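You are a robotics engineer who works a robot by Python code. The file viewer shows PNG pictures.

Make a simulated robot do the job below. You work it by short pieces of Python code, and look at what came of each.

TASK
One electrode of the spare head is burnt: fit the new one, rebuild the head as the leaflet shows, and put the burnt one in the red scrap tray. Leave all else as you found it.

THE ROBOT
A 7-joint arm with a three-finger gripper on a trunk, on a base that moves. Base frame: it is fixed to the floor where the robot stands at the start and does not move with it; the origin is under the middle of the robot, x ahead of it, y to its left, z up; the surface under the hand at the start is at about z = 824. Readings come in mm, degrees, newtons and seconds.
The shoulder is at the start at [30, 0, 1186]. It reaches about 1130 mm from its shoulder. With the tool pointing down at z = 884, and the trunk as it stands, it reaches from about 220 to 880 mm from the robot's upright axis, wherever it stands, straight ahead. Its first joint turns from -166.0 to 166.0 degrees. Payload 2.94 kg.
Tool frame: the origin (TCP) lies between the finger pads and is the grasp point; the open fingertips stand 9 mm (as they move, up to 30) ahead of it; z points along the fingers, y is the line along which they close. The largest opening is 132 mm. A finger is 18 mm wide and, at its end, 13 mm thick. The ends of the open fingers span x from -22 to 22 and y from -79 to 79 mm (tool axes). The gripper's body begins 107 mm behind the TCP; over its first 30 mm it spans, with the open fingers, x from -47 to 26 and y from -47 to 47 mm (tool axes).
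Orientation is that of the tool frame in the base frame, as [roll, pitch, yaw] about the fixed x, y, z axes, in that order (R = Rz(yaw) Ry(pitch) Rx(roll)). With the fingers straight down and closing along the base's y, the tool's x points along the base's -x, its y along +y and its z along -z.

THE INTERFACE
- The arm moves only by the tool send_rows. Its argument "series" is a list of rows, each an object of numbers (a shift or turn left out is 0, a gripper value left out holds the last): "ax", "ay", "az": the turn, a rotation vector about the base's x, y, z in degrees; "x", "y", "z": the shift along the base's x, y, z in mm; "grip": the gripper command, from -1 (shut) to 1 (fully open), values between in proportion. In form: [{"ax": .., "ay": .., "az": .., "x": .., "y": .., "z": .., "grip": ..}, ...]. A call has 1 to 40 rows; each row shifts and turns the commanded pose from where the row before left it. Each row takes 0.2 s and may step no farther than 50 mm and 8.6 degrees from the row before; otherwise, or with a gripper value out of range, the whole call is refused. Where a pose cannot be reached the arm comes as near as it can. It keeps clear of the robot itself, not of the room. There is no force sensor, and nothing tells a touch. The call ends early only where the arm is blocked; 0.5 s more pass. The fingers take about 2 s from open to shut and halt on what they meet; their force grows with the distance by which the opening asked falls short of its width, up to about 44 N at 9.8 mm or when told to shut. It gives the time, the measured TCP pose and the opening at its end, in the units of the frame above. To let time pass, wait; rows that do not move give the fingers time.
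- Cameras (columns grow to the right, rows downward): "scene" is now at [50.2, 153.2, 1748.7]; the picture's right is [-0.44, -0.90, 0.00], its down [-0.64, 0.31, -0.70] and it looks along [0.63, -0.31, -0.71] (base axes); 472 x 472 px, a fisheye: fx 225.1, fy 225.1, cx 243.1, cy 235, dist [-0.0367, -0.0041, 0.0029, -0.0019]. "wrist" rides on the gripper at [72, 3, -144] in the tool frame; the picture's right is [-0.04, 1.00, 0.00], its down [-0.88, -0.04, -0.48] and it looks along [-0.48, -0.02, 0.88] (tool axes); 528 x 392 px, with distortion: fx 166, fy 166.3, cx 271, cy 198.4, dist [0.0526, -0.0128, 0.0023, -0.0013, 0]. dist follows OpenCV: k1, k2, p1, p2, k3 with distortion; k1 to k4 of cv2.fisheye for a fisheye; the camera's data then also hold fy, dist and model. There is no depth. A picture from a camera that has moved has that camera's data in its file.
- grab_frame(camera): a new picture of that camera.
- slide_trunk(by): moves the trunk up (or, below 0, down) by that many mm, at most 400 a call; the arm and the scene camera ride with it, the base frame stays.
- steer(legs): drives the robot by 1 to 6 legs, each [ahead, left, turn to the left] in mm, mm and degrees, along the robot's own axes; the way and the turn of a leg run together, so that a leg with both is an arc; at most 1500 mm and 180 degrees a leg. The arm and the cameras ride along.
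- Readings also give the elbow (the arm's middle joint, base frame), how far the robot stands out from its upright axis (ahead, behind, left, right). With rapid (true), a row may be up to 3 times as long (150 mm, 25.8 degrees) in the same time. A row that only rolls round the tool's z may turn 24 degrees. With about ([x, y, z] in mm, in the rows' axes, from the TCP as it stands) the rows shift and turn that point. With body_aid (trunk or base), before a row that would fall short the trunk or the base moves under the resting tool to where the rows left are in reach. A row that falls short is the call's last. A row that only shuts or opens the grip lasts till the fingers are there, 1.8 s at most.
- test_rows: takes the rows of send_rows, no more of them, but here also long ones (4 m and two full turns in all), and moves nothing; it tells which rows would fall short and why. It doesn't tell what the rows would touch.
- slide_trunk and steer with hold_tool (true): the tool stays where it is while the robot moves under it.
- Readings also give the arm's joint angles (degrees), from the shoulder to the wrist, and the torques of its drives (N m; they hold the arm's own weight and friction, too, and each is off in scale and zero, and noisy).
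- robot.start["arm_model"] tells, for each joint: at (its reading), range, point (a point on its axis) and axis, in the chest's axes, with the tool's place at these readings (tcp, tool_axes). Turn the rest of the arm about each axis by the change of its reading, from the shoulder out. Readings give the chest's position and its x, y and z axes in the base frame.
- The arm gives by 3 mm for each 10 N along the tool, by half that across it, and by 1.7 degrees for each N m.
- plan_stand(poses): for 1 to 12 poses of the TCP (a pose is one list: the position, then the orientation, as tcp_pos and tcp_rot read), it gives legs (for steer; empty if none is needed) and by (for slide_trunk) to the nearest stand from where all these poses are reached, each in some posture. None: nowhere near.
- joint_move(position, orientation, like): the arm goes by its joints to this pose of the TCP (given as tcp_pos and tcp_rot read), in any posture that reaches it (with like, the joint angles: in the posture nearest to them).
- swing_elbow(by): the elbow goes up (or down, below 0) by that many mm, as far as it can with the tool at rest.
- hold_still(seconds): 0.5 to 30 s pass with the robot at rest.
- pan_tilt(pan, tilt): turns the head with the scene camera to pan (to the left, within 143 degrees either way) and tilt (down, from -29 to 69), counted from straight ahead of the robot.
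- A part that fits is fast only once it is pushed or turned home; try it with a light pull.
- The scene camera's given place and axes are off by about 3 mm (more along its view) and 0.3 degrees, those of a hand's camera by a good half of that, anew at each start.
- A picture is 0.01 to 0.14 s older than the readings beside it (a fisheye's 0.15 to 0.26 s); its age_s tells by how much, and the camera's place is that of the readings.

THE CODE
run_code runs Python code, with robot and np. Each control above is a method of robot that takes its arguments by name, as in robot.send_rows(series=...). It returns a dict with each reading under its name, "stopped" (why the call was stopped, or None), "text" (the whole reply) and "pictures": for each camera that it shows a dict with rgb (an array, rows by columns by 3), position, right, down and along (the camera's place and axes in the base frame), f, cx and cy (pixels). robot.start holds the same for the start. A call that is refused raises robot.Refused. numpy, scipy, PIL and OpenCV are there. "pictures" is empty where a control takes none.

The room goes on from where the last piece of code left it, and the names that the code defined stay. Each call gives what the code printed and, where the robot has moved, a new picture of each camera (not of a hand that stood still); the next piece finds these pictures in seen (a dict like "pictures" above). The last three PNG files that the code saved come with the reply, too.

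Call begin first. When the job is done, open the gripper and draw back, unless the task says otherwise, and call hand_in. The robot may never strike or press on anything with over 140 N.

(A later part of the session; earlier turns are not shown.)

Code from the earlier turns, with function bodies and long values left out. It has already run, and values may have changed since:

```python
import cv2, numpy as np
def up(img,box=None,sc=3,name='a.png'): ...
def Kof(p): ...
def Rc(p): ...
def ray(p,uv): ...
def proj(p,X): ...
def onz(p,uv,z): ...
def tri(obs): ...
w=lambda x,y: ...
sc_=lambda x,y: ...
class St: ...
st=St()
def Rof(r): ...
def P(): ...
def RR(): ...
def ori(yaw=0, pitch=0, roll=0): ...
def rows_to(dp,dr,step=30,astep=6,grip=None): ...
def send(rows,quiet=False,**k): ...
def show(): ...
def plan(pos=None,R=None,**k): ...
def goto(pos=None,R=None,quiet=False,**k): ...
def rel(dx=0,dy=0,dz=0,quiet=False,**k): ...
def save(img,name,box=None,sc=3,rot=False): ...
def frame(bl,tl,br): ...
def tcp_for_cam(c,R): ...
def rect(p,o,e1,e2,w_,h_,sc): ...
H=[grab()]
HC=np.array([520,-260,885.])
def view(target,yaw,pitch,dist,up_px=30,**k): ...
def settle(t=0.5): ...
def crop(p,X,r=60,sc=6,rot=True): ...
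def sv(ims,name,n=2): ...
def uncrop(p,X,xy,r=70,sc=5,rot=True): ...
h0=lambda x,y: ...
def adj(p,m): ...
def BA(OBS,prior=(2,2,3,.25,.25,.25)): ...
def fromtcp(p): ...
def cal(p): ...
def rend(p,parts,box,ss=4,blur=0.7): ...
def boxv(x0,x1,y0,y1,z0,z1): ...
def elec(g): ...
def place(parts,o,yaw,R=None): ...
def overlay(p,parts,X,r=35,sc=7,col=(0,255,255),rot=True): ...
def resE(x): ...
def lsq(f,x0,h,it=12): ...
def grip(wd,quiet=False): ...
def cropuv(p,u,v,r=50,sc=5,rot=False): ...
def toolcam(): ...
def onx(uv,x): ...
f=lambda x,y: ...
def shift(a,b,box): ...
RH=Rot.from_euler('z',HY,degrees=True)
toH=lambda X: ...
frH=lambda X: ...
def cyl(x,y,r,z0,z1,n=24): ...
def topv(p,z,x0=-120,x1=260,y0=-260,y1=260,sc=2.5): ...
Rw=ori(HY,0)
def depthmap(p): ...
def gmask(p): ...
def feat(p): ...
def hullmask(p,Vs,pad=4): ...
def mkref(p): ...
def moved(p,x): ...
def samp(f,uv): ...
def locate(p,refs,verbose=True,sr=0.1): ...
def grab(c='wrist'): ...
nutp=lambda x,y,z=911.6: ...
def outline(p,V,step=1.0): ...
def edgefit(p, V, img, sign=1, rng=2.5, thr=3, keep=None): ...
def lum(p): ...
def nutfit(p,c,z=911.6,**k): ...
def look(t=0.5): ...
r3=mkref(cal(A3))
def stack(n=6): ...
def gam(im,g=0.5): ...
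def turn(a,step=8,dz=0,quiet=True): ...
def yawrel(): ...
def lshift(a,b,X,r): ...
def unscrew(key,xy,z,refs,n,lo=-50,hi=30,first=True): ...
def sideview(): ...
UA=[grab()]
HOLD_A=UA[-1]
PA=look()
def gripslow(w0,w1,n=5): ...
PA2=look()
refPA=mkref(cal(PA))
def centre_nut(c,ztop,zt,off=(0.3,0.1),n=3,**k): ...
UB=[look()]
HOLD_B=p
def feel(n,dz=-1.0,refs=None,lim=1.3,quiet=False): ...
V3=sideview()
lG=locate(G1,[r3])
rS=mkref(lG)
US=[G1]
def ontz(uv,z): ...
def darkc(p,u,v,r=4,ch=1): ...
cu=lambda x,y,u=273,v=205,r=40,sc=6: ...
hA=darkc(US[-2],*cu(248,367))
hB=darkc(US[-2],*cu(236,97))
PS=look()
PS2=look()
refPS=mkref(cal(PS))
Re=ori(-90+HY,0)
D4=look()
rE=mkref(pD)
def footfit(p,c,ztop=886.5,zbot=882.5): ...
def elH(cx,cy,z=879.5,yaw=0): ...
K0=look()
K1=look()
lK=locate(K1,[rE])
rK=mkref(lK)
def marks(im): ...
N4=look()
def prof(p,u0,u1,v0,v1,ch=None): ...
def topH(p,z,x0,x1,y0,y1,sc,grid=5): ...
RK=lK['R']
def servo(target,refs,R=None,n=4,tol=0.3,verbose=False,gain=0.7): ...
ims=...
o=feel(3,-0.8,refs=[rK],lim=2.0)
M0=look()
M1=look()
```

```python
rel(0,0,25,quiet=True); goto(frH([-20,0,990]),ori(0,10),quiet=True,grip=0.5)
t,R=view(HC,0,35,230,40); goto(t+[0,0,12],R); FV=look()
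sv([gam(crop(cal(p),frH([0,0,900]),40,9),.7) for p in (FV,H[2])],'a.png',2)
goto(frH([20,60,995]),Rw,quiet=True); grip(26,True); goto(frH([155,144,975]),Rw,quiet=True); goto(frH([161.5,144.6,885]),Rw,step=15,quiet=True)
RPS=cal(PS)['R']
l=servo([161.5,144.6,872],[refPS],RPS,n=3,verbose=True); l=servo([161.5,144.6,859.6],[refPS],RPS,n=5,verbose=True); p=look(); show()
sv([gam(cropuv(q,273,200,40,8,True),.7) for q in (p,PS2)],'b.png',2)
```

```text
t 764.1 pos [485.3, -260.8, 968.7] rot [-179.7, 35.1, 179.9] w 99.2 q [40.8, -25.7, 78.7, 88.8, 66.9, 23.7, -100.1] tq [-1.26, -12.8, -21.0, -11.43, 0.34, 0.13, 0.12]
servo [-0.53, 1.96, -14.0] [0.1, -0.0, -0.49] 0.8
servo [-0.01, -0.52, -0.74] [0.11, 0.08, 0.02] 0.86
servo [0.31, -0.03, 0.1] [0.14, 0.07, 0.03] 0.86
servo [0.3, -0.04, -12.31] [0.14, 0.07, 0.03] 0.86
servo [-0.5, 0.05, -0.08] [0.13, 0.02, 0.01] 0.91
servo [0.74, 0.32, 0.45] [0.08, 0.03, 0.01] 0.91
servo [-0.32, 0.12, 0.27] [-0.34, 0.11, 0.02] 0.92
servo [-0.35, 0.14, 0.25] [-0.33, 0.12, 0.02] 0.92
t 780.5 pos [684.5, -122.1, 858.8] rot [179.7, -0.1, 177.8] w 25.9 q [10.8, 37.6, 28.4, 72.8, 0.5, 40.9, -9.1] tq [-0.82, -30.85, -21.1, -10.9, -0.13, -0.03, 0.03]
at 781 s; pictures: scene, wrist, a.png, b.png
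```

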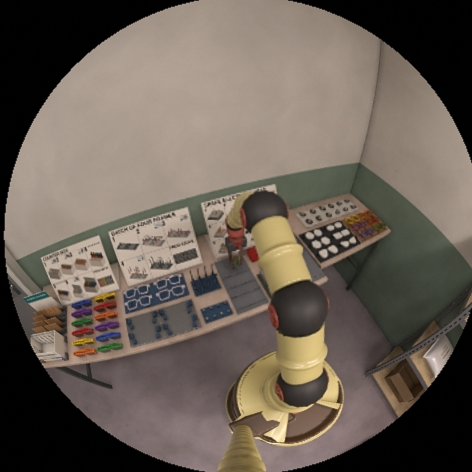

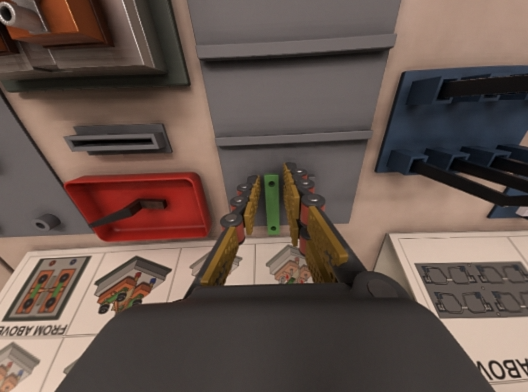

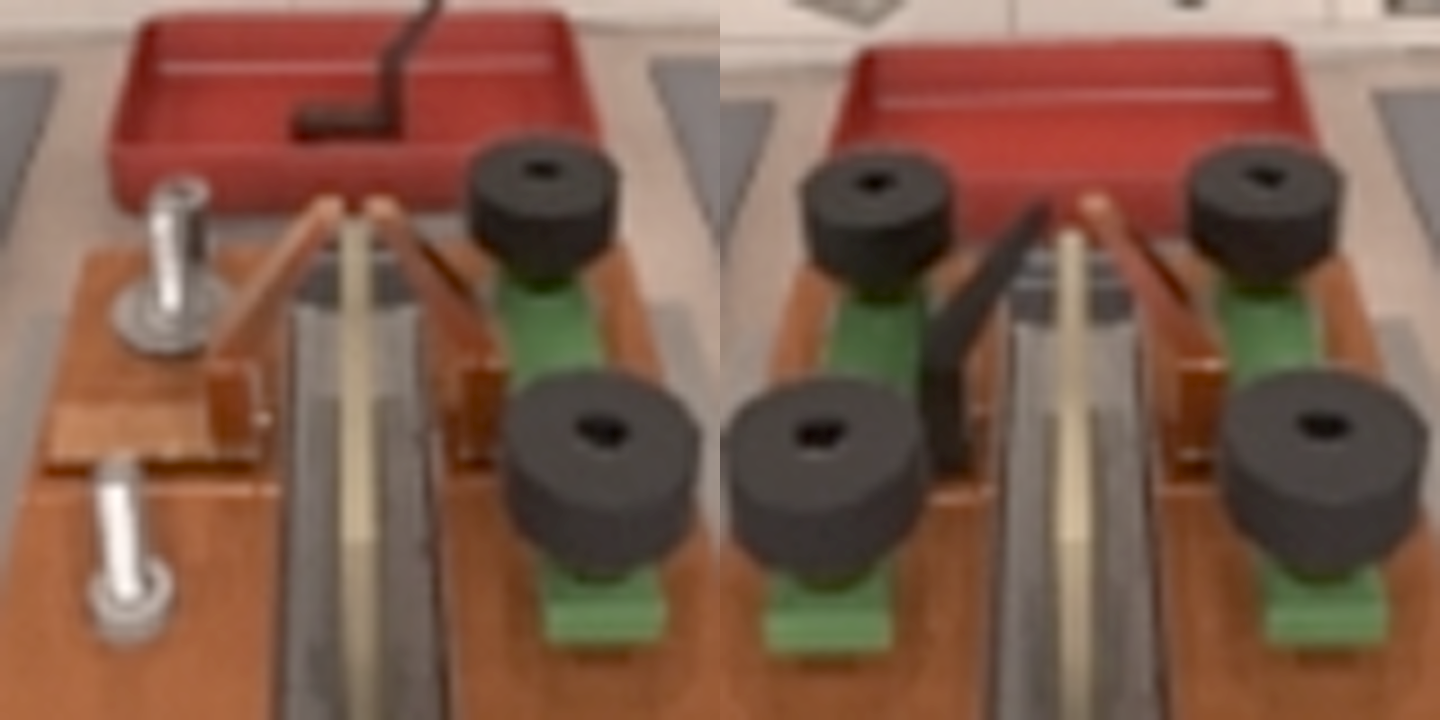

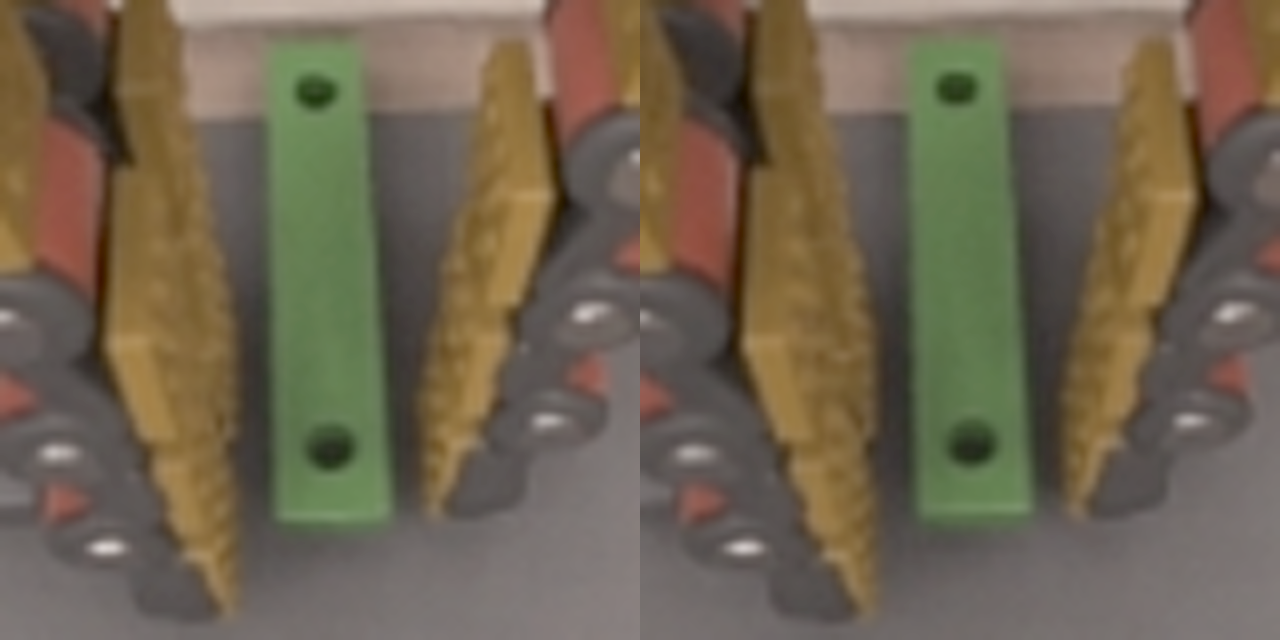

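```python
rel(-0.2,0.1,0.6,quiet=True); gripslow(25,9,5); p=look(); locate(p,[refPS]); show(); SG=p
rel(0,0,6,step=2,quiet=True); rel(0,0,25,step=8,quiet=True); S2=look()
rel(-10,0,85,quiet=True); goto(frH([-29,29,975]),Rw,quiet=True); RS=lG['R']
l=servo([-29.2,28.9,945],[rS],RS,n=3,verbose=True); l=servo([-29.2,28.9,936.4],[rS],RS,n=4,verbose=True); S3=look(); locate(S3,[rS])
for q in (US[-2],US[-1],S2,S3): print(np.round(darkc(q,*hA),2).tolist(),np.round(darkc(q,*hB),2).tolist())
sv([gam(cv2.resize(q['rgb'][165:245,254:290],None,fx=10,fy=10,interpolation=cv2.INTER_CUBIC)[::-1,::-1],.6) for q in (US[-1],S3,PS,SG)],'a.png',4)
```

```text
loc [161.29, 144.61, 860.61] rot [0.06, 0.01, -0.13] corr [-1.4, -1.0, 0.11, -0.04, 0.01, 0.07] n 6643 fit 0.91
t 784.3 pos [685.6, -122.1, 860.5] rot [179.9, 0.0, 177.8] w 15.4 q [10.7, 37.3, 28.5, 73.0, 0.2, 40.8, -8.8] tq [-0.81, -30.51, -21.35, -10.93, -0.19, -0.05, 0.04]
servo [0.42, 2.06, -30.67] [0.09, 0.22, 0.52] 0.68
servo [0.26, -0.13, 0.99] [0.47, 0.0, 0.02] 0.77
servo [0.96, -0.07, 0.75] [-0.03, 0.2, -0.03] 0.77
servo [1.02, -0.09, -7.88] [-0.03, 0.2, -0.01] 0.77
servo [0.11, -0.28, -0.28] [-0.08, 0.17, -0.01] 0.8
loc [-29.4, 29.29, 936.8] rot [0.21, 0.1, 0.41] corr [-0.8, -1.8, 0.2, 0.01, 0.0, 0.11] n 13198 fit 0.8
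[270.48, 183.69] [273.26, 228.23]
[270.59, 183.58] [273.25, 228.52]
[268.05, 185.57] [273.27, 228.61]
[270.51, 183.36] [273.33, 227.96]
at 796 s; pictures: scene, wrist, a.png
```

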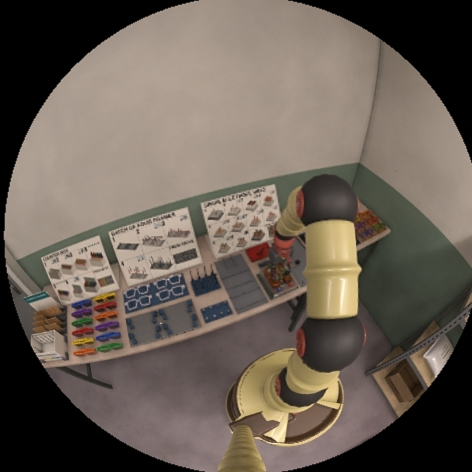

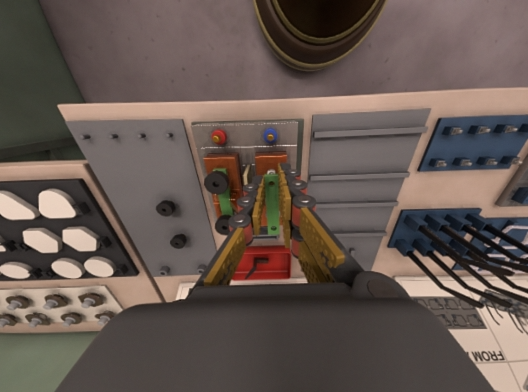

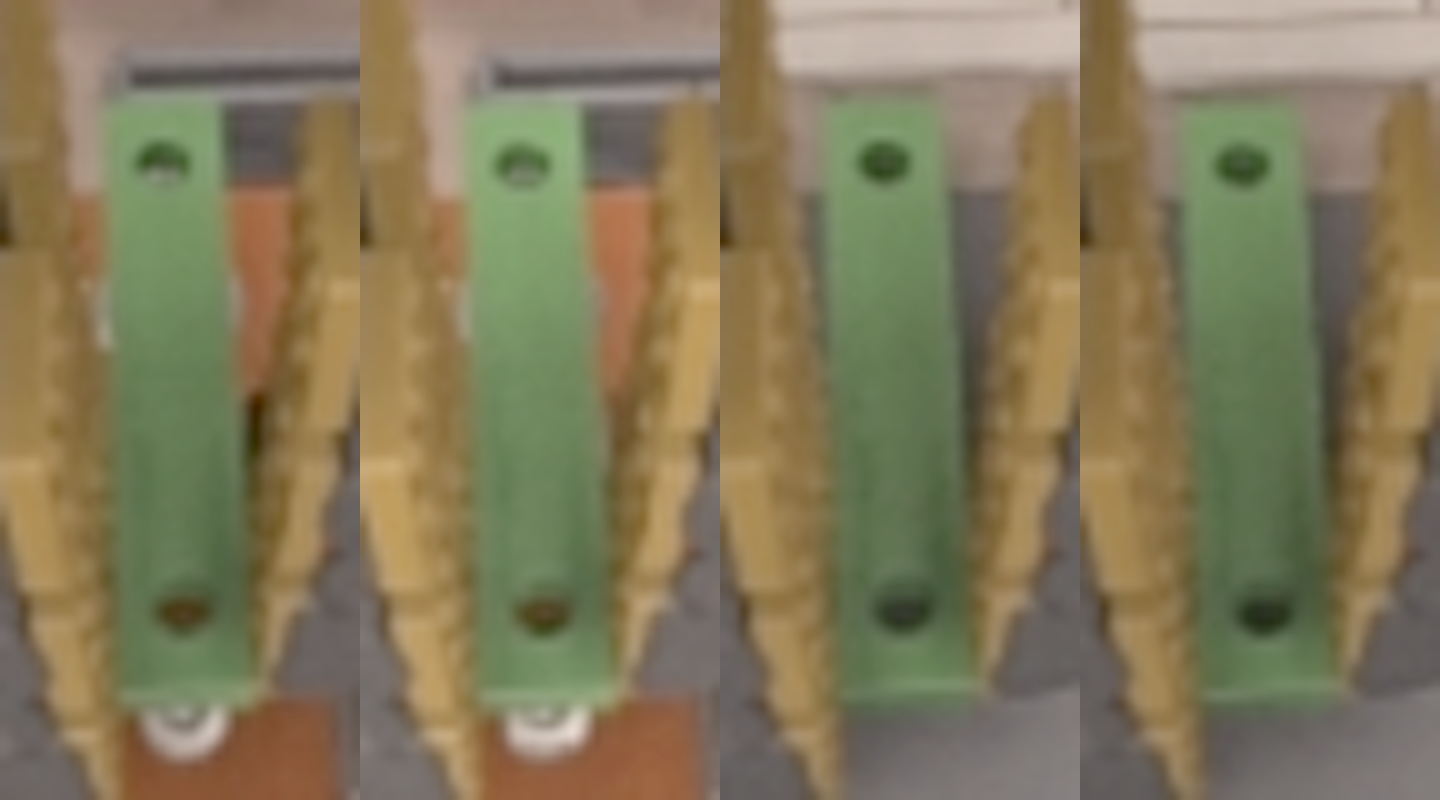

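```python
def insert(xy,z_end,refs,dz=1.0,lim=2.0,nmax=40,gain=0.5,verbose=True):
    p=look(); tq0=np.array(st.r['joint torques']); l=locate(p,refs,False); out=[p]; z0=l['tcp'][2]; cum=0
    for k in range(nmax):
        h=toH(l['tcp'])
        if h[2]<=z_end: break
        e=RH.apply([xy[0]-h[0],xy[1]-h[1],0]); e=np.clip(e*gain,-.5,.5)*(np.abs(e)>0.25)
        rel(e[0],e[1],-dz,quiet=True); cum+=dz; p=look(); l=locate(p,refs,False); out.append(p); d=np.array(st.r['joint torques'])-tq0; lag=l['tcp'][2]-z0+cum
        if verbose: print(np.round(toH(l['tcp']),2).tolist(),'lag',round(lag,2),'dtq',d,'w',st.r['grip_width'])
        if (d[1]+d[2]*.7>lim*1.5 and lag>0.7) or lag>3: print('contact'); break
    return out,l
l=servo([-29.4,28.9,934],[rS],RS,n=4,verbose=True)
o,l=insert((-29.4,28.9),924,[rS])
sv([gam(cv2.resize(q['rgb'][165:245,254:290],None,fx=10,fy=10,interpolation=cv2.INTER_CUBIC)[::-1,::-1],.6) for q in (o[0],o[len(o)//2],o[-1],US[5])],'a.png',4)
```

```text
servo [0.0, -0.28, -2.78] [-0.08, 0.17, -0.01] 0.8
servo [-0.1, 0.01, -0.05] [-0.04, 0.18, -0.01] 0.81
[-29.17, 28.5, 933.29] lag 0.25 dtq [-0.2  0.3  0.3 -0.1  0.   0.1  0.1] w 15.4
[-29.28, 28.54, 931.85] lag -0.2 dtq [ 0.   0.3  0.3 -0.1 -0.   0.   0.1] w 15.4
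[-28.79, 29.19, 931.12] lag 0.07 dtq [-0.1  0.1  0.1 -0.2  0.   0.1 -0. ] w 15.4
[-29.57, 29.19, 930.36] lag 0.32 dtq [-0.   0.4  0.  -0.1 -0.   0.   0. ] w 15.4
[-29.44, 28.82, 929.72] lag 0.68 dtq [-0.1  0.2  0.  -0.2 -0.   0.   0.1] w 15.4
[-29.26, 28.55, 927.82] lag -0.23 dtq [ 0.3 -0.1 -0.2 -0.1 -0.1 -0.   0. ] w 15.4
[-28.74, 29.16, 927.09] lag 0.05 dtq [-0.3  0.1  0.1 -0.1 -0.   0.   0. ] w 15.4
[-29.52, 29.12, 926.34] lag 0.3 dtq [ 0.   0.2  0.1  0.1 -0.   0.   0. ] w 15.4
[-29.37, 28.76, 924.59] lag -0.45 dtq [-0.3  0.1 -0.3 -0.4  0.   0.   0. ] w 15.4
[-29.65, 28.71, 923.97] lag -0.07 dtq [ 0.5  0.2  0.9  1.1 -0.1  0.4 -0. ] w 15.4
at 808 s; pictures: scene, wrist, a.png
```

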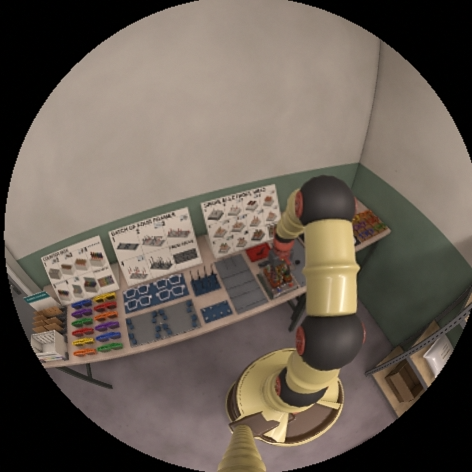

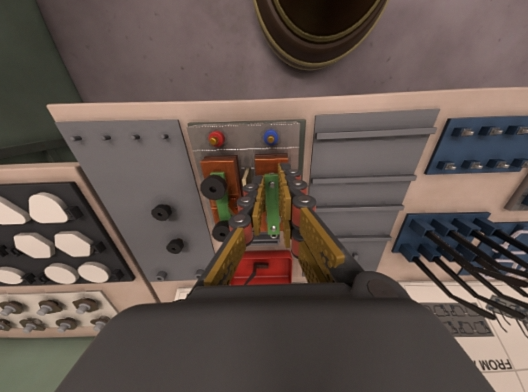

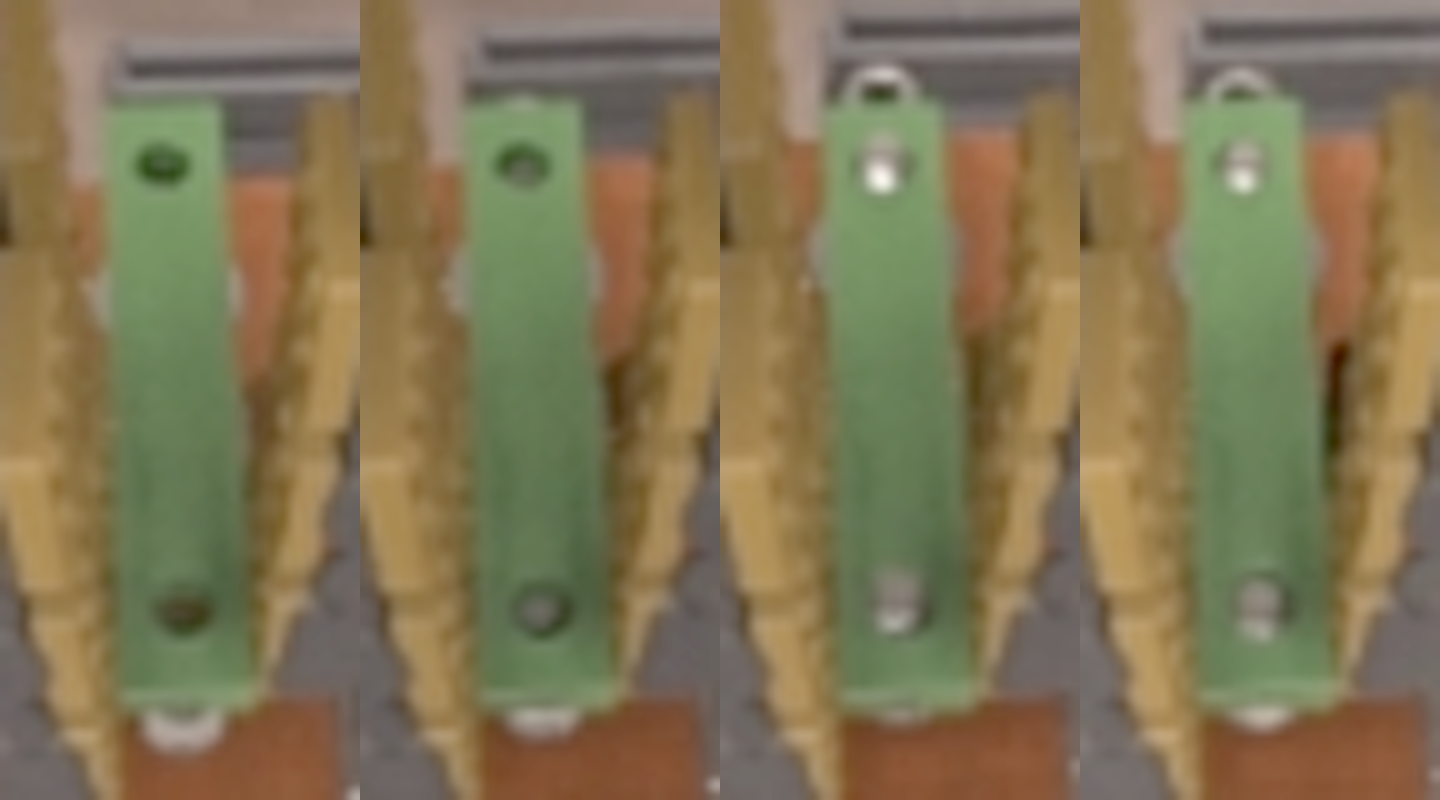

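```python
o,l=insert((-29.1,29.2),910.5,[rS])
sv([gam(cv2.resize(q['rgb'][165:245,254:290],None,fx=10,fy=10,interpolation=cv2.INTER_CUBIC)[::-1,::-1],.6) for q in (o[0],o[len(o)//2],o[-1],US[0])],'a.png',4)
```

```text
[-29.17, 29.15, 923.22] lag 0.27 dtq [-0.5 -0.4 -0.4 -1.1  0.1 -0.5 -0. ] w 15.4
[-29.05, 28.89, 922.46] lag 0.51 dtq [-0.7 -0.3 -0.9 -1.4  0.1 -0.5  0. ] w 15.4
[-28.6, 29.35, 920.76] lag -0.19 dtq [-0.5 -0.4 -0.9 -1.4  0.1 -0.5 -0. ] w 15.4
[-29.29, 29.42, 919.92] lag -0.03 dtq [-0.2 -0.4 -0.9 -1.3  0.1 -0.5 -0. ] w 15.4
[-29.22, 29.01, 919.15] lag 0.19 dtq [-0.1 -0.5 -1.  -1.3  0.1 -0.5 -0. ] w 15.4
[-28.72, 29.51, 918.37] lag 0.42 dtq [-0.3 -0.6 -0.8 -1.1  0.1 -0.5  0. ] w 15.4
[-29.36, 29.09, 916.6] lag -0.35 dtq [-0.4 -0.8 -0.9 -1.   0.1 -0.5 -0. ] w 15.4
[-29.29, 28.75, 915.88] lag -0.07 dtq [-0.5 -0.8 -1.  -1.   0.1 -0.5  0. ] w 15.4
[-28.83, 29.23, 915.15] lag 0.19 dtq [-0.5 -0.6 -1.1 -1.2  0.1 -0.5  0. ] w 15.4
[-28.9, 29.16, 913.73] lag -0.22 dtq [-0.5 -0.8 -1.  -1.3  0.1 -0.6  0. ] w 15.4
[-28.33, 29.49, 912.96] lag 0.01 dtq [-0.5 -0.8 -0.6 -0.6  0.2 -0.5 -0.1] w 15.4
[-29.36, 29.44, 911.94] lag -0.01 dtq [-0.5 -0.3 -0.7 -1.   0.2 -0.4  0. ] w 15.4
[-29.18, 29.13, 911.81] lag 0.86 dtq [-0.4  0.1 -0.2 -1.  -0.  -0.5  0. ] w 15.4
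[-29.03, 29.3, 911.77] lag 1.82 dtq [-0.3  1.1  1.   0.3  0.  -0.4 -0. ] w 15.4
[-29.1, 29.26, 911.73] lag 2.78 dtq [-0.2  2.5  1.9  0.8 -0.  -0.4  0.1] w 15.4
contact
at 824 s; pictures: scene, wrist, a.png
```

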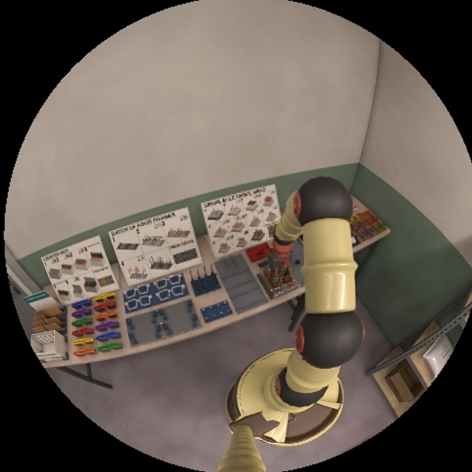

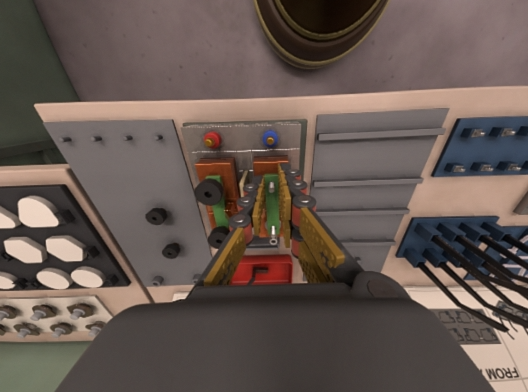

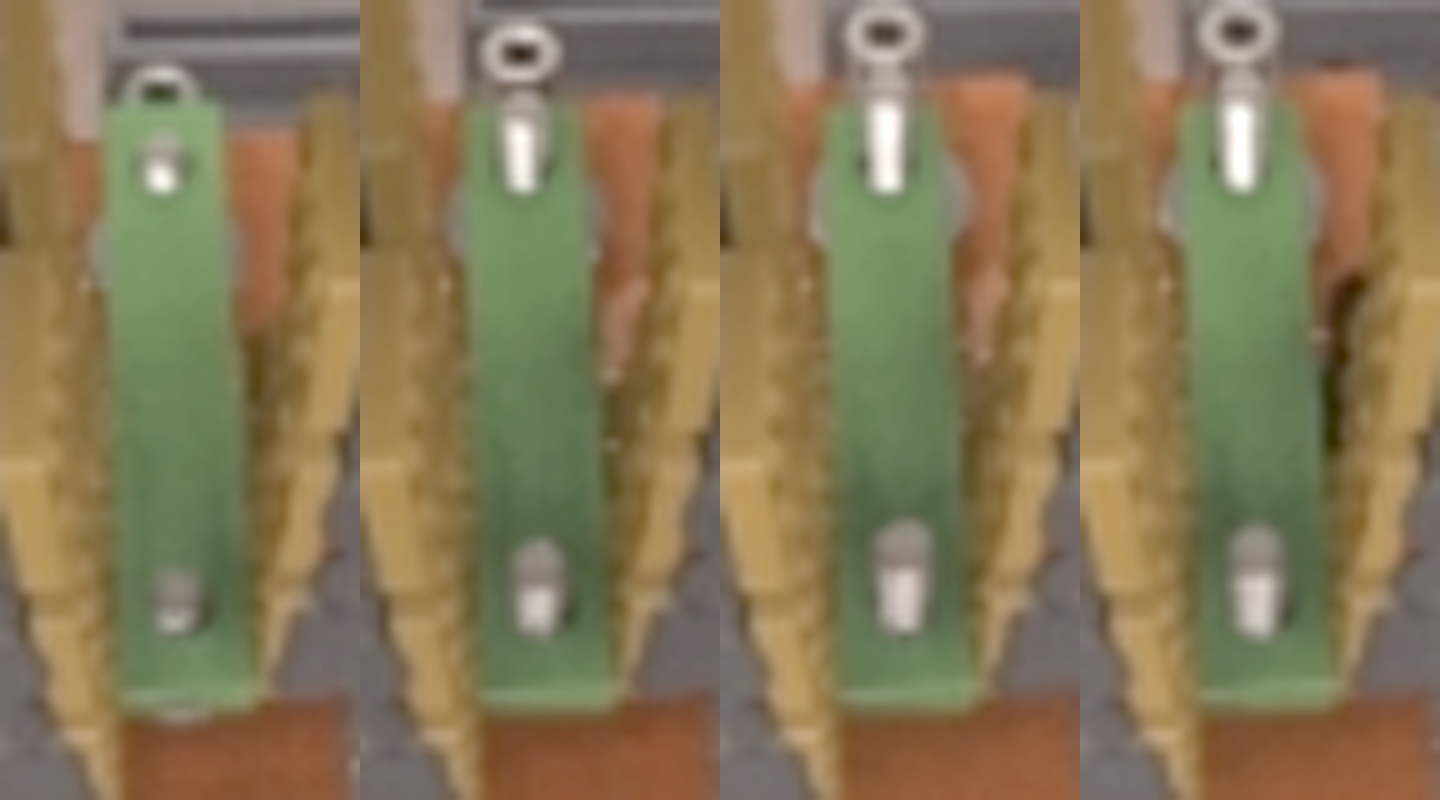

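```python
rel(0,0,2.9,quiet=True); gripslow(9,18,3); grip(23,True); rel(0,0,8,step=2,quiet=True); rel(0,0,55,step=10,quiet=True)
V5=sideview()
sv([gam(crop(cal(p),frH([0,31,890]),45,8),.7) for p in (V5,V3)],'a.png',2)
goto(frH([20,-20,990]),Rw,quiet=True); grip(38,True); goto(frH([41,-150,985]),Rw,quiet=True); goto(frH([41,-150,895]),Rw,step=15,quiet=True)
RPA=Rw
l=servo([41.1,-150,880],[refPA],RPA,n=3,verbose=True); l=servo([41.1,-150,862.7],[refPA],RPA,n=5,verbose=True); p=look(); show()
sv([gam(cropuv(q,273,185,25,12,True),.6) for q in (p,PA2)],'b.png',2)
```

```text
t 835.2 pos [520.4, -207.9, 964.5] rot [179.9, 42.2, 89.7] w 85.9 q [3.3, -3.6, 67.3, 79.3, -58.3, 52.0, 130.8] tq [-1.17, -19.65, -20.55, -10.11, -1.35, 0.81, 0.16]
servo [-0.73, -0.07, -14.32] [0.1, 0.02, -0.08] 0.66
servo [0.42, -0.15, 0.01] [0.1, 0.03, -0.08] 0.75
servo [0.42, -0.18, -0.12] [0.11, 0.03, -0.08] 0.75
servo [0.42, -0.18, -17.42] [0.11, 0.03, -0.08] 0.75
servo [-0.61, 0.2, -0.47] [0.13, 0.09, -0.05] 0.89
servo [-0.7, -0.34, -1.18] [0.05, -0.02, 0.22] 0.88
servo [0.09, -0.26, -0.22] [0.06, -0.02, 0.22] 0.9
t 853.3 pos [552.3, -412.6, 863.5] rot [-179.9, -0.1, 177.9] w 37.8 q [38.4, 36.9, 29.1, 72.5, 0.0, 41.2, -36.1] tq [-0.87, -30.5, -21.06, -10.88, -0.17, -0.05, 0.01]
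at 853 s; pictures: scene, wrist, a.png, b.png
```

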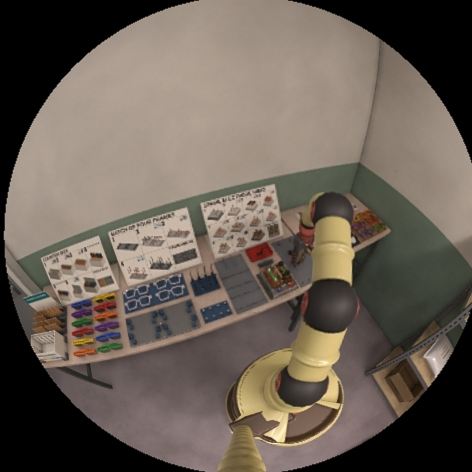

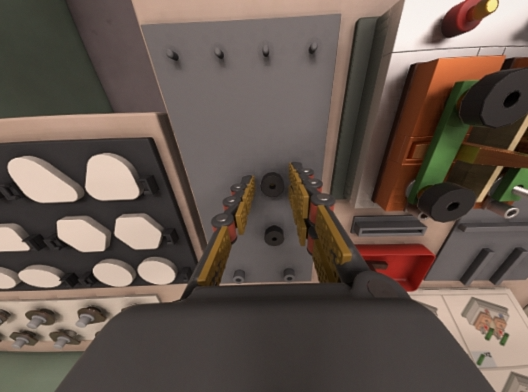

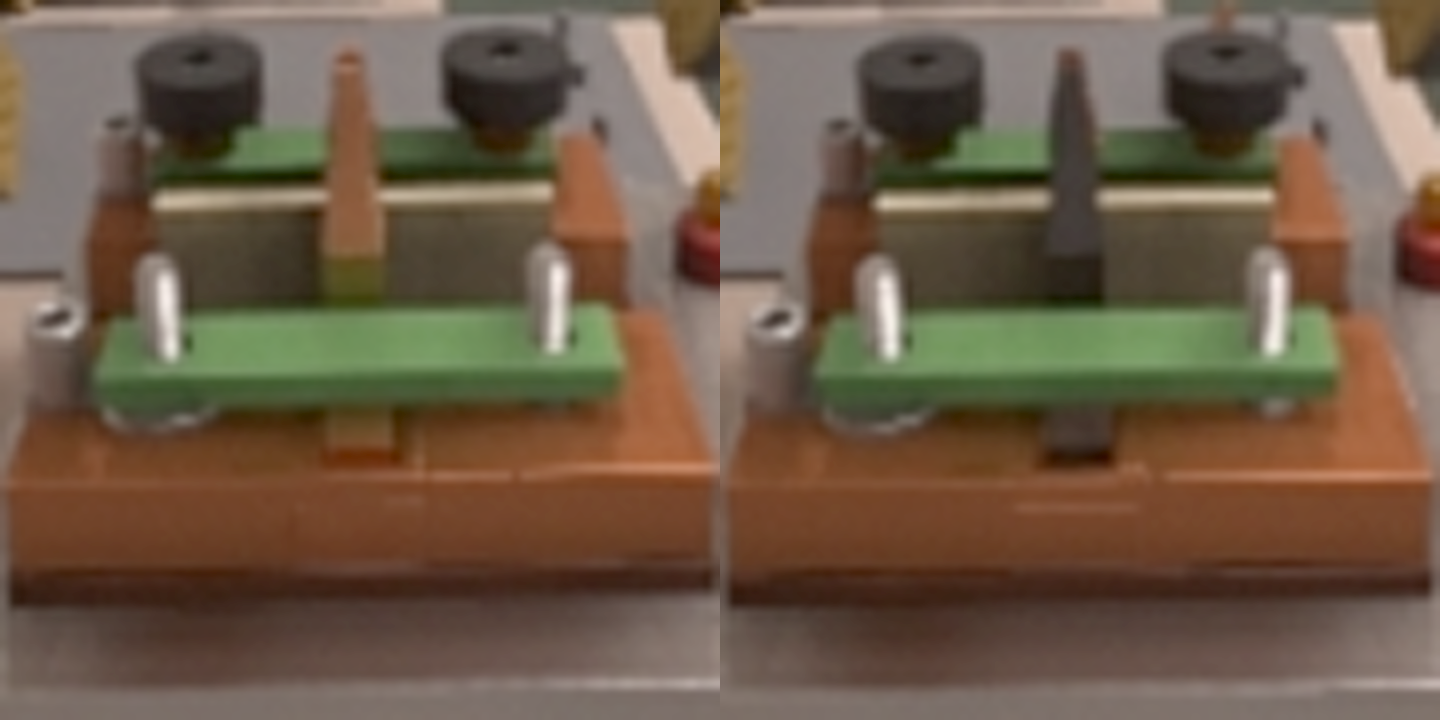

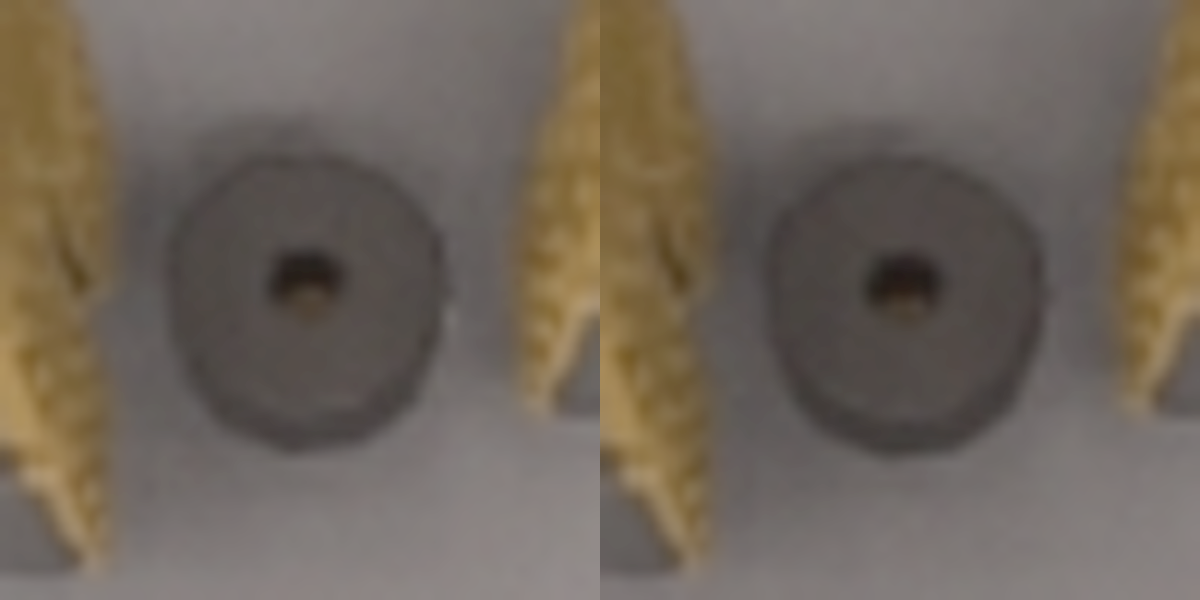

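```python
gripslow(37,21,5); NA1=look(); locate(NA1,[refPA]); show()
rel(0,0,8,step=2,quiet=True); rel(0,0,112,step=20,quiet=True); goto(frH([-29.3,29,983]),Rw,quiet=True)
l=servo([-29.3,29,956],[r3],Rw,n=4,verbose=True); NA2=look(); locate(NA2,[r3])
for q in (UA[0],UA[3],HOLD_A,PA,NA1,NA2,UB[1],HOLD_B): print(np.round(darkc(q,272.2,185.3,r=6,ch=2),2).tolist(),np.round(lshift(dict(cal(HOLD_A)),dict(cal(HOLD_A),rgb=q['rgb']),cal(HOLD_A)['tcp']+[0,0,-18],(6,6)),2).tolist())
sv([gam(cropuv(q,273,185,20,12,True),.6) for q in (NA2,HOLD_A,HOLD_B)],'a.png',3)
```

```text
loc [40.66, -149.81, 862.99] rot [0.02, -0.11, -0.21] corr [1.37, -0.44, -0.61, 0.02, -0.11, -0.11] n 27269 fit 0.89
t 856.1 pos [552.0, -412.7, 863.6] rot [-180.0, 0.0, 177.9] w 24.4 q [38.4, 36.8, 29.1, 72.6, 0.2, 41.1, -36.4] tq [-0.63, -30.35, -21.04, -10.69, -0.24, -0.04, 0.03]
servo [0.47, 0.63, -28.15] [0.0, 0.05, 0.15] 0.72
servo [0.18, 0.84, 0.69] [-0.01, 0.03, 0.13] 0.8
servo [0.18, 0.84, 0.69] [-0.01, 0.04, 0.13] 0.8
servo [0.22, -0.97, 0.19] [0.02, 0.1, -0.36] 0.8
loc [-29.55, 29.95, 955.83] rot [-0.02, -0.1, 0.36] corr [0.17, -1.53, -0.37, 0.09, -0.0, 0.06] n 10664 fit 0.8
[272.21, 185.64] [0.15, 0.0]
[272.21, 185.36] [0.17, -0.17]
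[272.03, 185.27] [0.0, 0.0]
[272.1, 185.48] [0.09, 0.13]
[272.11, 186.13] [0.07, 0.77]
[272.02, 185.85] [0.03, 0.55]
[271.77, 185.08] [-0.22, -0.42]
[271.78, 185.26] [-0.24, 0.05]
at 866 s; pictures: scene, wrist, a.png
```

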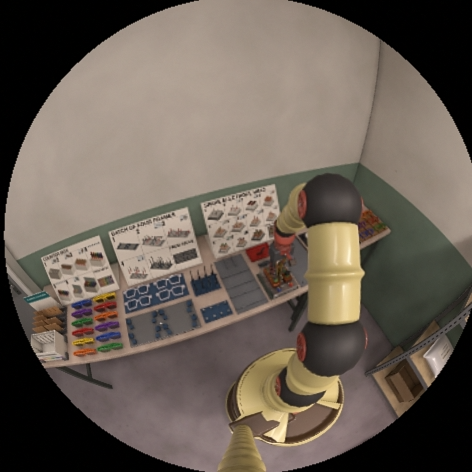

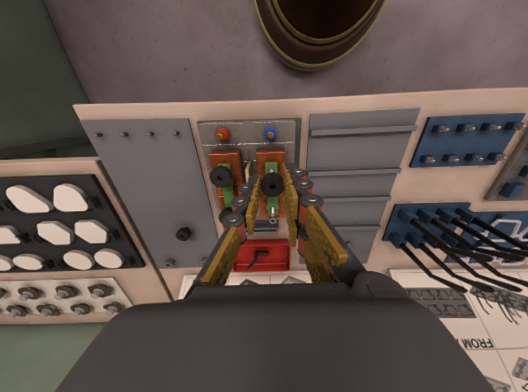

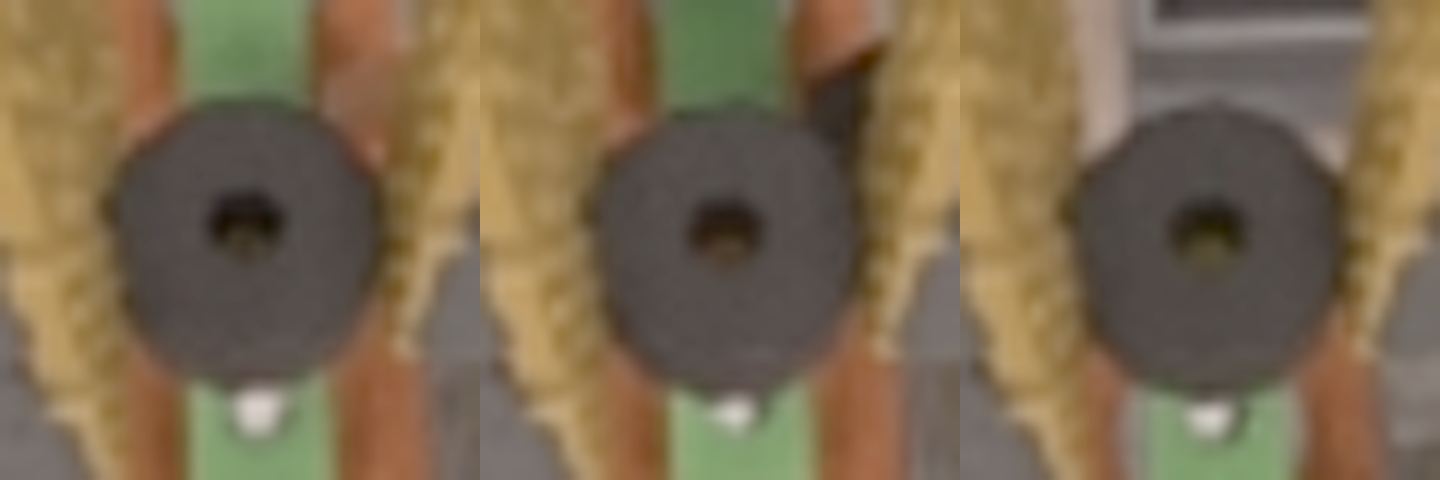

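```python
l=servo([-29.8,29.0,946],[r3],Rw,n=6,verbose=True)
o,l=insert((-29.8,29.0),930,[r3])
sv([gam(cropuv(q,273,185,20,12,True),.6) for q in (o[0],o[-1],UA[0])],'a.png',3)
```

```text
servo [-0.28, -0.94, -9.81] [0.02, 0.1, -0.36] 0.8
servo [-0.08, -0.42, 0.04] [0.01, 0.09, -0.37] 0.82
servo [-0.43, 0.07, -0.25] [-0.06, -0.07, 0.14] 0.82
servo [0.33, -0.01, 0.54] [-0.06, -0.07, 0.14] 0.83
servo [0.18, 0.46, -0.57] [-0.07, -0.07, 0.14] 0.83
servo [-0.26, -0.12, 0.06] [-0.07, -0.05, 0.15] 0.82
[-30.2, 29.21, 945.21] lag 0.28 dtq [-0.1  0.2 -0.1  0.1  0.  -0.   0. ] w 24.4
[-29.7, 29.31, 944.38] lag 0.45 dtq [-0.4  0.7  0.1 -0.1  0.  -0.2  0. ] w 24.4
[-29.74, 28.9, 943.99] lag 1.06 dtq [-0.7  0.6 -0.   0.2  0.  -0.3  0. ] w 24.4
[-29.91, 28.99, 942.17] lag 0.25 dtq [-1.2  0.  -0.7 -0.6  0.4 -0.5  0. ] w 24.4
[-29.8, 28.87, 940.83] lag -0.1 dtq [-1.1  0.3 -0.8 -0.6  0.4 -0.4  0. ] w 24.4
[-29.69, 28.68, 939.51] lag -0.42 dtq [-1.4  0.2 -0.4 -0.8  0.4 -0.4  0. ] w 24.4
[-29.75, 28.8, 938.79] lag -0.13 dtq [-1.4  0.  -0.3 -0.6  0.5 -0.5  0. ] w 24.4
[-29.87, 28.97, 938.15] lag 0.22 dtq [-1.5 -0.  -0.4 -0.4  0.5 -0.5  0. ] w 24.4
[-29.81, 28.83, 936.88] lag -0.05 dtq [-1.1  0.2 -0.6 -0.5  0.4 -0.4  0. ] w 24.4
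[-29.88, 28.98, 936.12] lag 0.19 dtq [-1.4  0.1 -0.2 -0.5  0.4 -0.5 -0. ] w 24.4
[-30.02, 28.53, 935.26] lag 0.33 dtq [-0.4 -1.  -0.6 -0.5  0.2 -0.4 -0.1] w 24.4
[-30.34, 28.46, 933.79] lag -0.14 dtq [-2.  -0.3 -0.9 -0.8  0.7 -0.5 -0.1] w 24.4
[-30.52, 28.38, 933.76] lag 0.84 dtq [-1.4  0.8 -0.2 -0.4  0.7 -0.6 -0. ] w 24.4
[-30.37, 28.42, 933.76] lag 1.83 dtq [-3.7  1.6  0.2 -1.2  1.  -1.2  0. ] w 24.4
[-30.26, 28.43, 933.72] lag 2.79 dtq [-3.9  2.3  0.7 -0.7  1.2 -1.4  0. ] w 24.4
[-29.99, 28.5, 933.36] lag 3.44 dtq [-5.7  2.9  1.8 -0.5  1.6 -1.5  0. ] w 24.4
contact
at 888 s; pictures: scene, wrist, a.png
```

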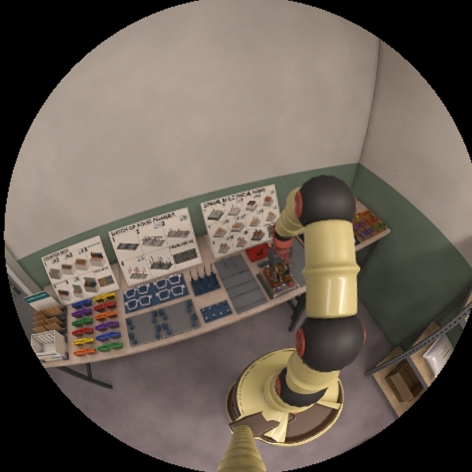

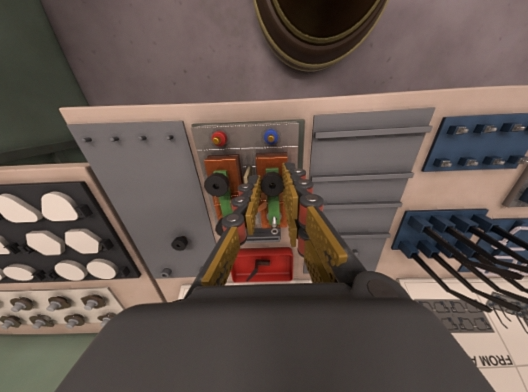

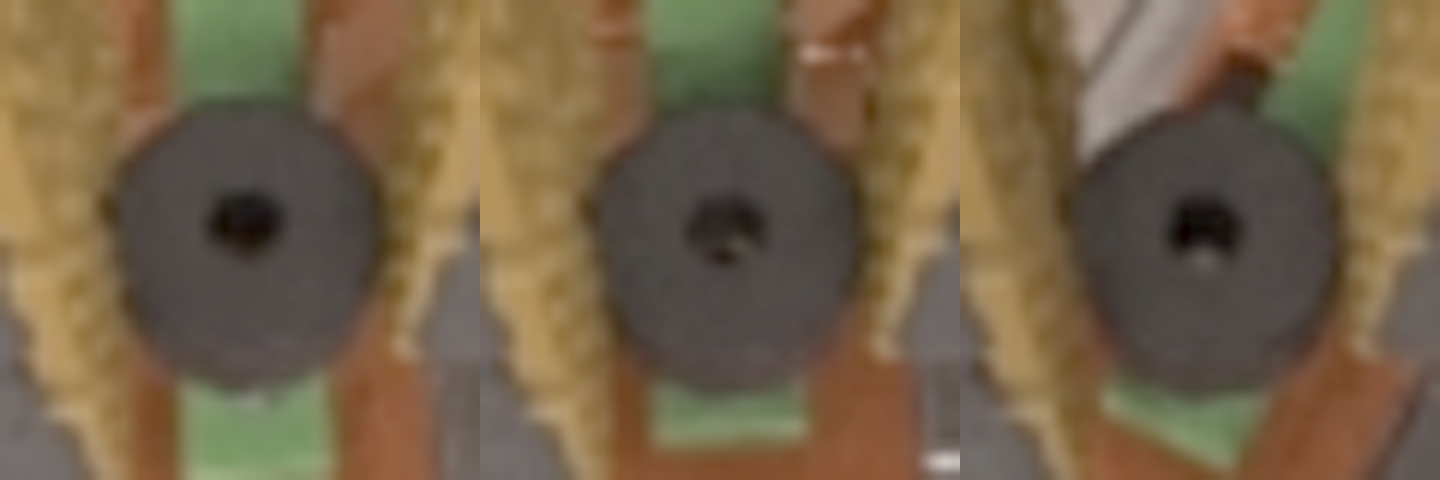

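```python
rel(-1.0,-2.6,1.8,quiet=True); p=look(); locate(p,[r3]); show()
turn(-50,step=5,dz=-0.2); p=look(); la=locate(p,[r3]); show(); screwed={'A':50}
tqa=np.array(st.r['joint torques'])
rel(0,0,3.2,step=1.5,quiet=True); p=look(); lb=locate(p,[r3]); show()
```

```text
loc [-30.08, 28.51, 933.28] rot [0.01, 0.24, -0.09] corr [-0.61, -1.55, -0.12, 0.1, 0.03, 0.11] n 10713 fit 0.86
t 888.8 pos [489.5, -230.9, 933.4] rot [-179.9, -0.2, 177.8] w 24.4 q [26.8, 12.7, 35.9, 96.9, -0.1, 34.7, -24.5] tq [-1.64, -20.63, -18.47, -10.94, 0.26, -1.28, -0.05]
loc [-30.37, 28.61, 933.56] rot [-0.22, 0.31, -49.93] corr [0.7, -2.44, 0.26, -0.04, 0.0, 0.07] n 6671 fit 0.64
t 891.7 pos [487.9, -229.9, 933.3] rot [-179.7, -0.2, 128.0] w 24.4 q [26.8, 12.5, 36.0, 97.0, 0.0, 34.6, 25.2] tq [-1.09, -20.87, -18.42, -11.01, -0.15, -1.37, 0.07]
loc [-30.38, 28.43, 933.53] rot [-0.1, 0.35, -49.95] corr [0.79, -2.52, 0.23, -0.05, 0.0, 0.05] n 6674 fit 0.64
t 893.0 pos [487.8, -230.0, 933.3] rot [-179.8, -0.3, 128.0] w 24.4 q [26.8, 12.3, 36.0, 97.3, 0.1, 34.5, 25.0] tq [-0.56, -24.98, -22.02, -12.5, -0.11, -0.92, 0.01]
at 893 s; pictures: scene, wrist
```

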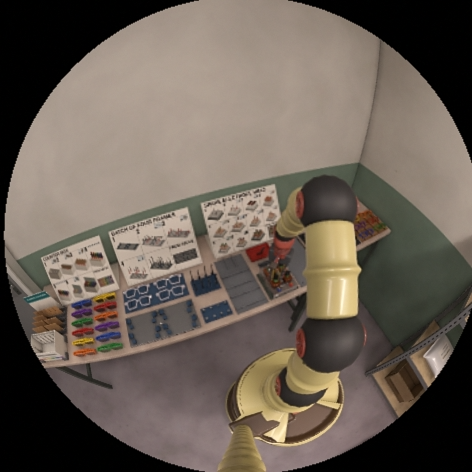

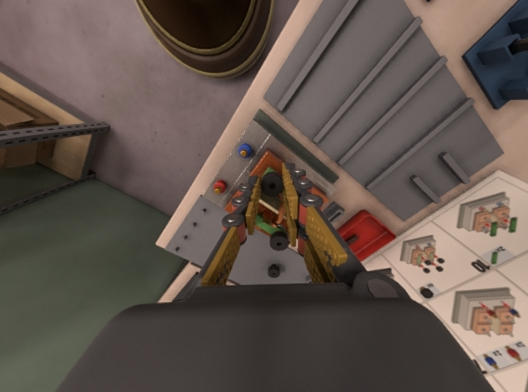

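```python
rel(-0.3,0,-1.8,quiet=True); grip(33,True)
def screw(key,xy,z,refs,n,lo=-50,hi=30,tlim=0.22,back=True):
    # starts open at lo
    for k in range(n):
        turn(hi-lo,step=16)
        l=locate(look(),refs,False); e=frH([xy[0],xy[1],z])-l['tcp']
        if np.abs(e).max()>0.6: rel(*(e*0.5),quiet=True)
        grip(21,True); a=grab(); z0=locate(a,refs,False)['tcp'][2]; w0=st.r['grip_width']; tqs=[]
        for j in range(4):
            turn((lo-hi)/4,step=10,dz=-0.15); screwed[key]+=(hi-lo)/4; tqs.append(st.r['joint torques'][6])
        b=look(); l1=locate(b,refs,False); tq=st.r['joint torques']; z-=0.22
        print(screwed[key],'open',np.round(toH(l['tcp']),1).tolist(),'z',round(z0,2),round(l1['tcp'][2],2),'w',w0,st.r['grip_width'],'t7',tqs,tq[6],'t12',tq[:2],'yaw',round(yawrel(),1))
        rel(0,0,0.4,quiet=True); grip(33,True)
        if np.mean(tqs[-2:]+[tq[6]])>tlim: print('TIGHT?'); break
    return z
zA=screw('A',(-29.4,29.0),933.4,[r3],8)
```

```text
130.0 open [-29.4, 28.3, 933.2] z 933.78 933.9 w 24.4 24.0 t7 [0.06, 0.14, 0.07, 0.04] 0.07 t12 [0.45, -21.63] yaw -49.9
210.0 open [-29.6, 28.6, 933.0] z 933.13 932.97 w 24.6 24.6 t7 [0.05, 0.03, -0.11, 0.06] 0.02 t12 [0.96, -21.71] yaw -49.8
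290.0 open [-29.8, 28.8, 932.7] z 932.86 932.64 w 24.4 24.4 t7 [-0.02, 0.11, -0.1, -0.02] 0.03 t12 [-0.4, -21.35] yaw -50.0
370.0 open [-29.0, 28.3, 931.9] z 932.51 932.8 w 24.4 24.4 t7 [-0.01, -0.01, 0.02, 0.06] 0.03 t12 [-0.57, -20.75] yaw -50.0
450.0 open [-29.6, 28.8, 931.9] z 932.03 932.59 w 24.3 24.3 t7 [-0.07, 0.07, 0.1, -0.01] 0.03 t12 [-0.75, -21.38] yaw -50.0
530.0 open [-29.9, 29.1, 932.1] z 932.46 932.41 w 24.0 24.0 t7 [-0.01, -0.02, 0.01, 0.08] 0.0 t12 [-0.41, -20.4] yaw -49.9
610.0 open [-29.1, 29.1, 931.8] z 931.19 931.4 w 24.6 24.6 t7 [-0.07, -0.04, 0.07, -0.04] -0.05 t12 [-0.5, -21.98] yaw -49.9
690.0 open [-29.8, 28.2, 931.5] z 931.39 931.18 w 24.4 24.4 t7 [0.07, 0.08, 0.07, -0.11] 0.08 t12 [-2.94, -20.04] yaw -50.0
at 967 s; pictures: scene, wrist
```

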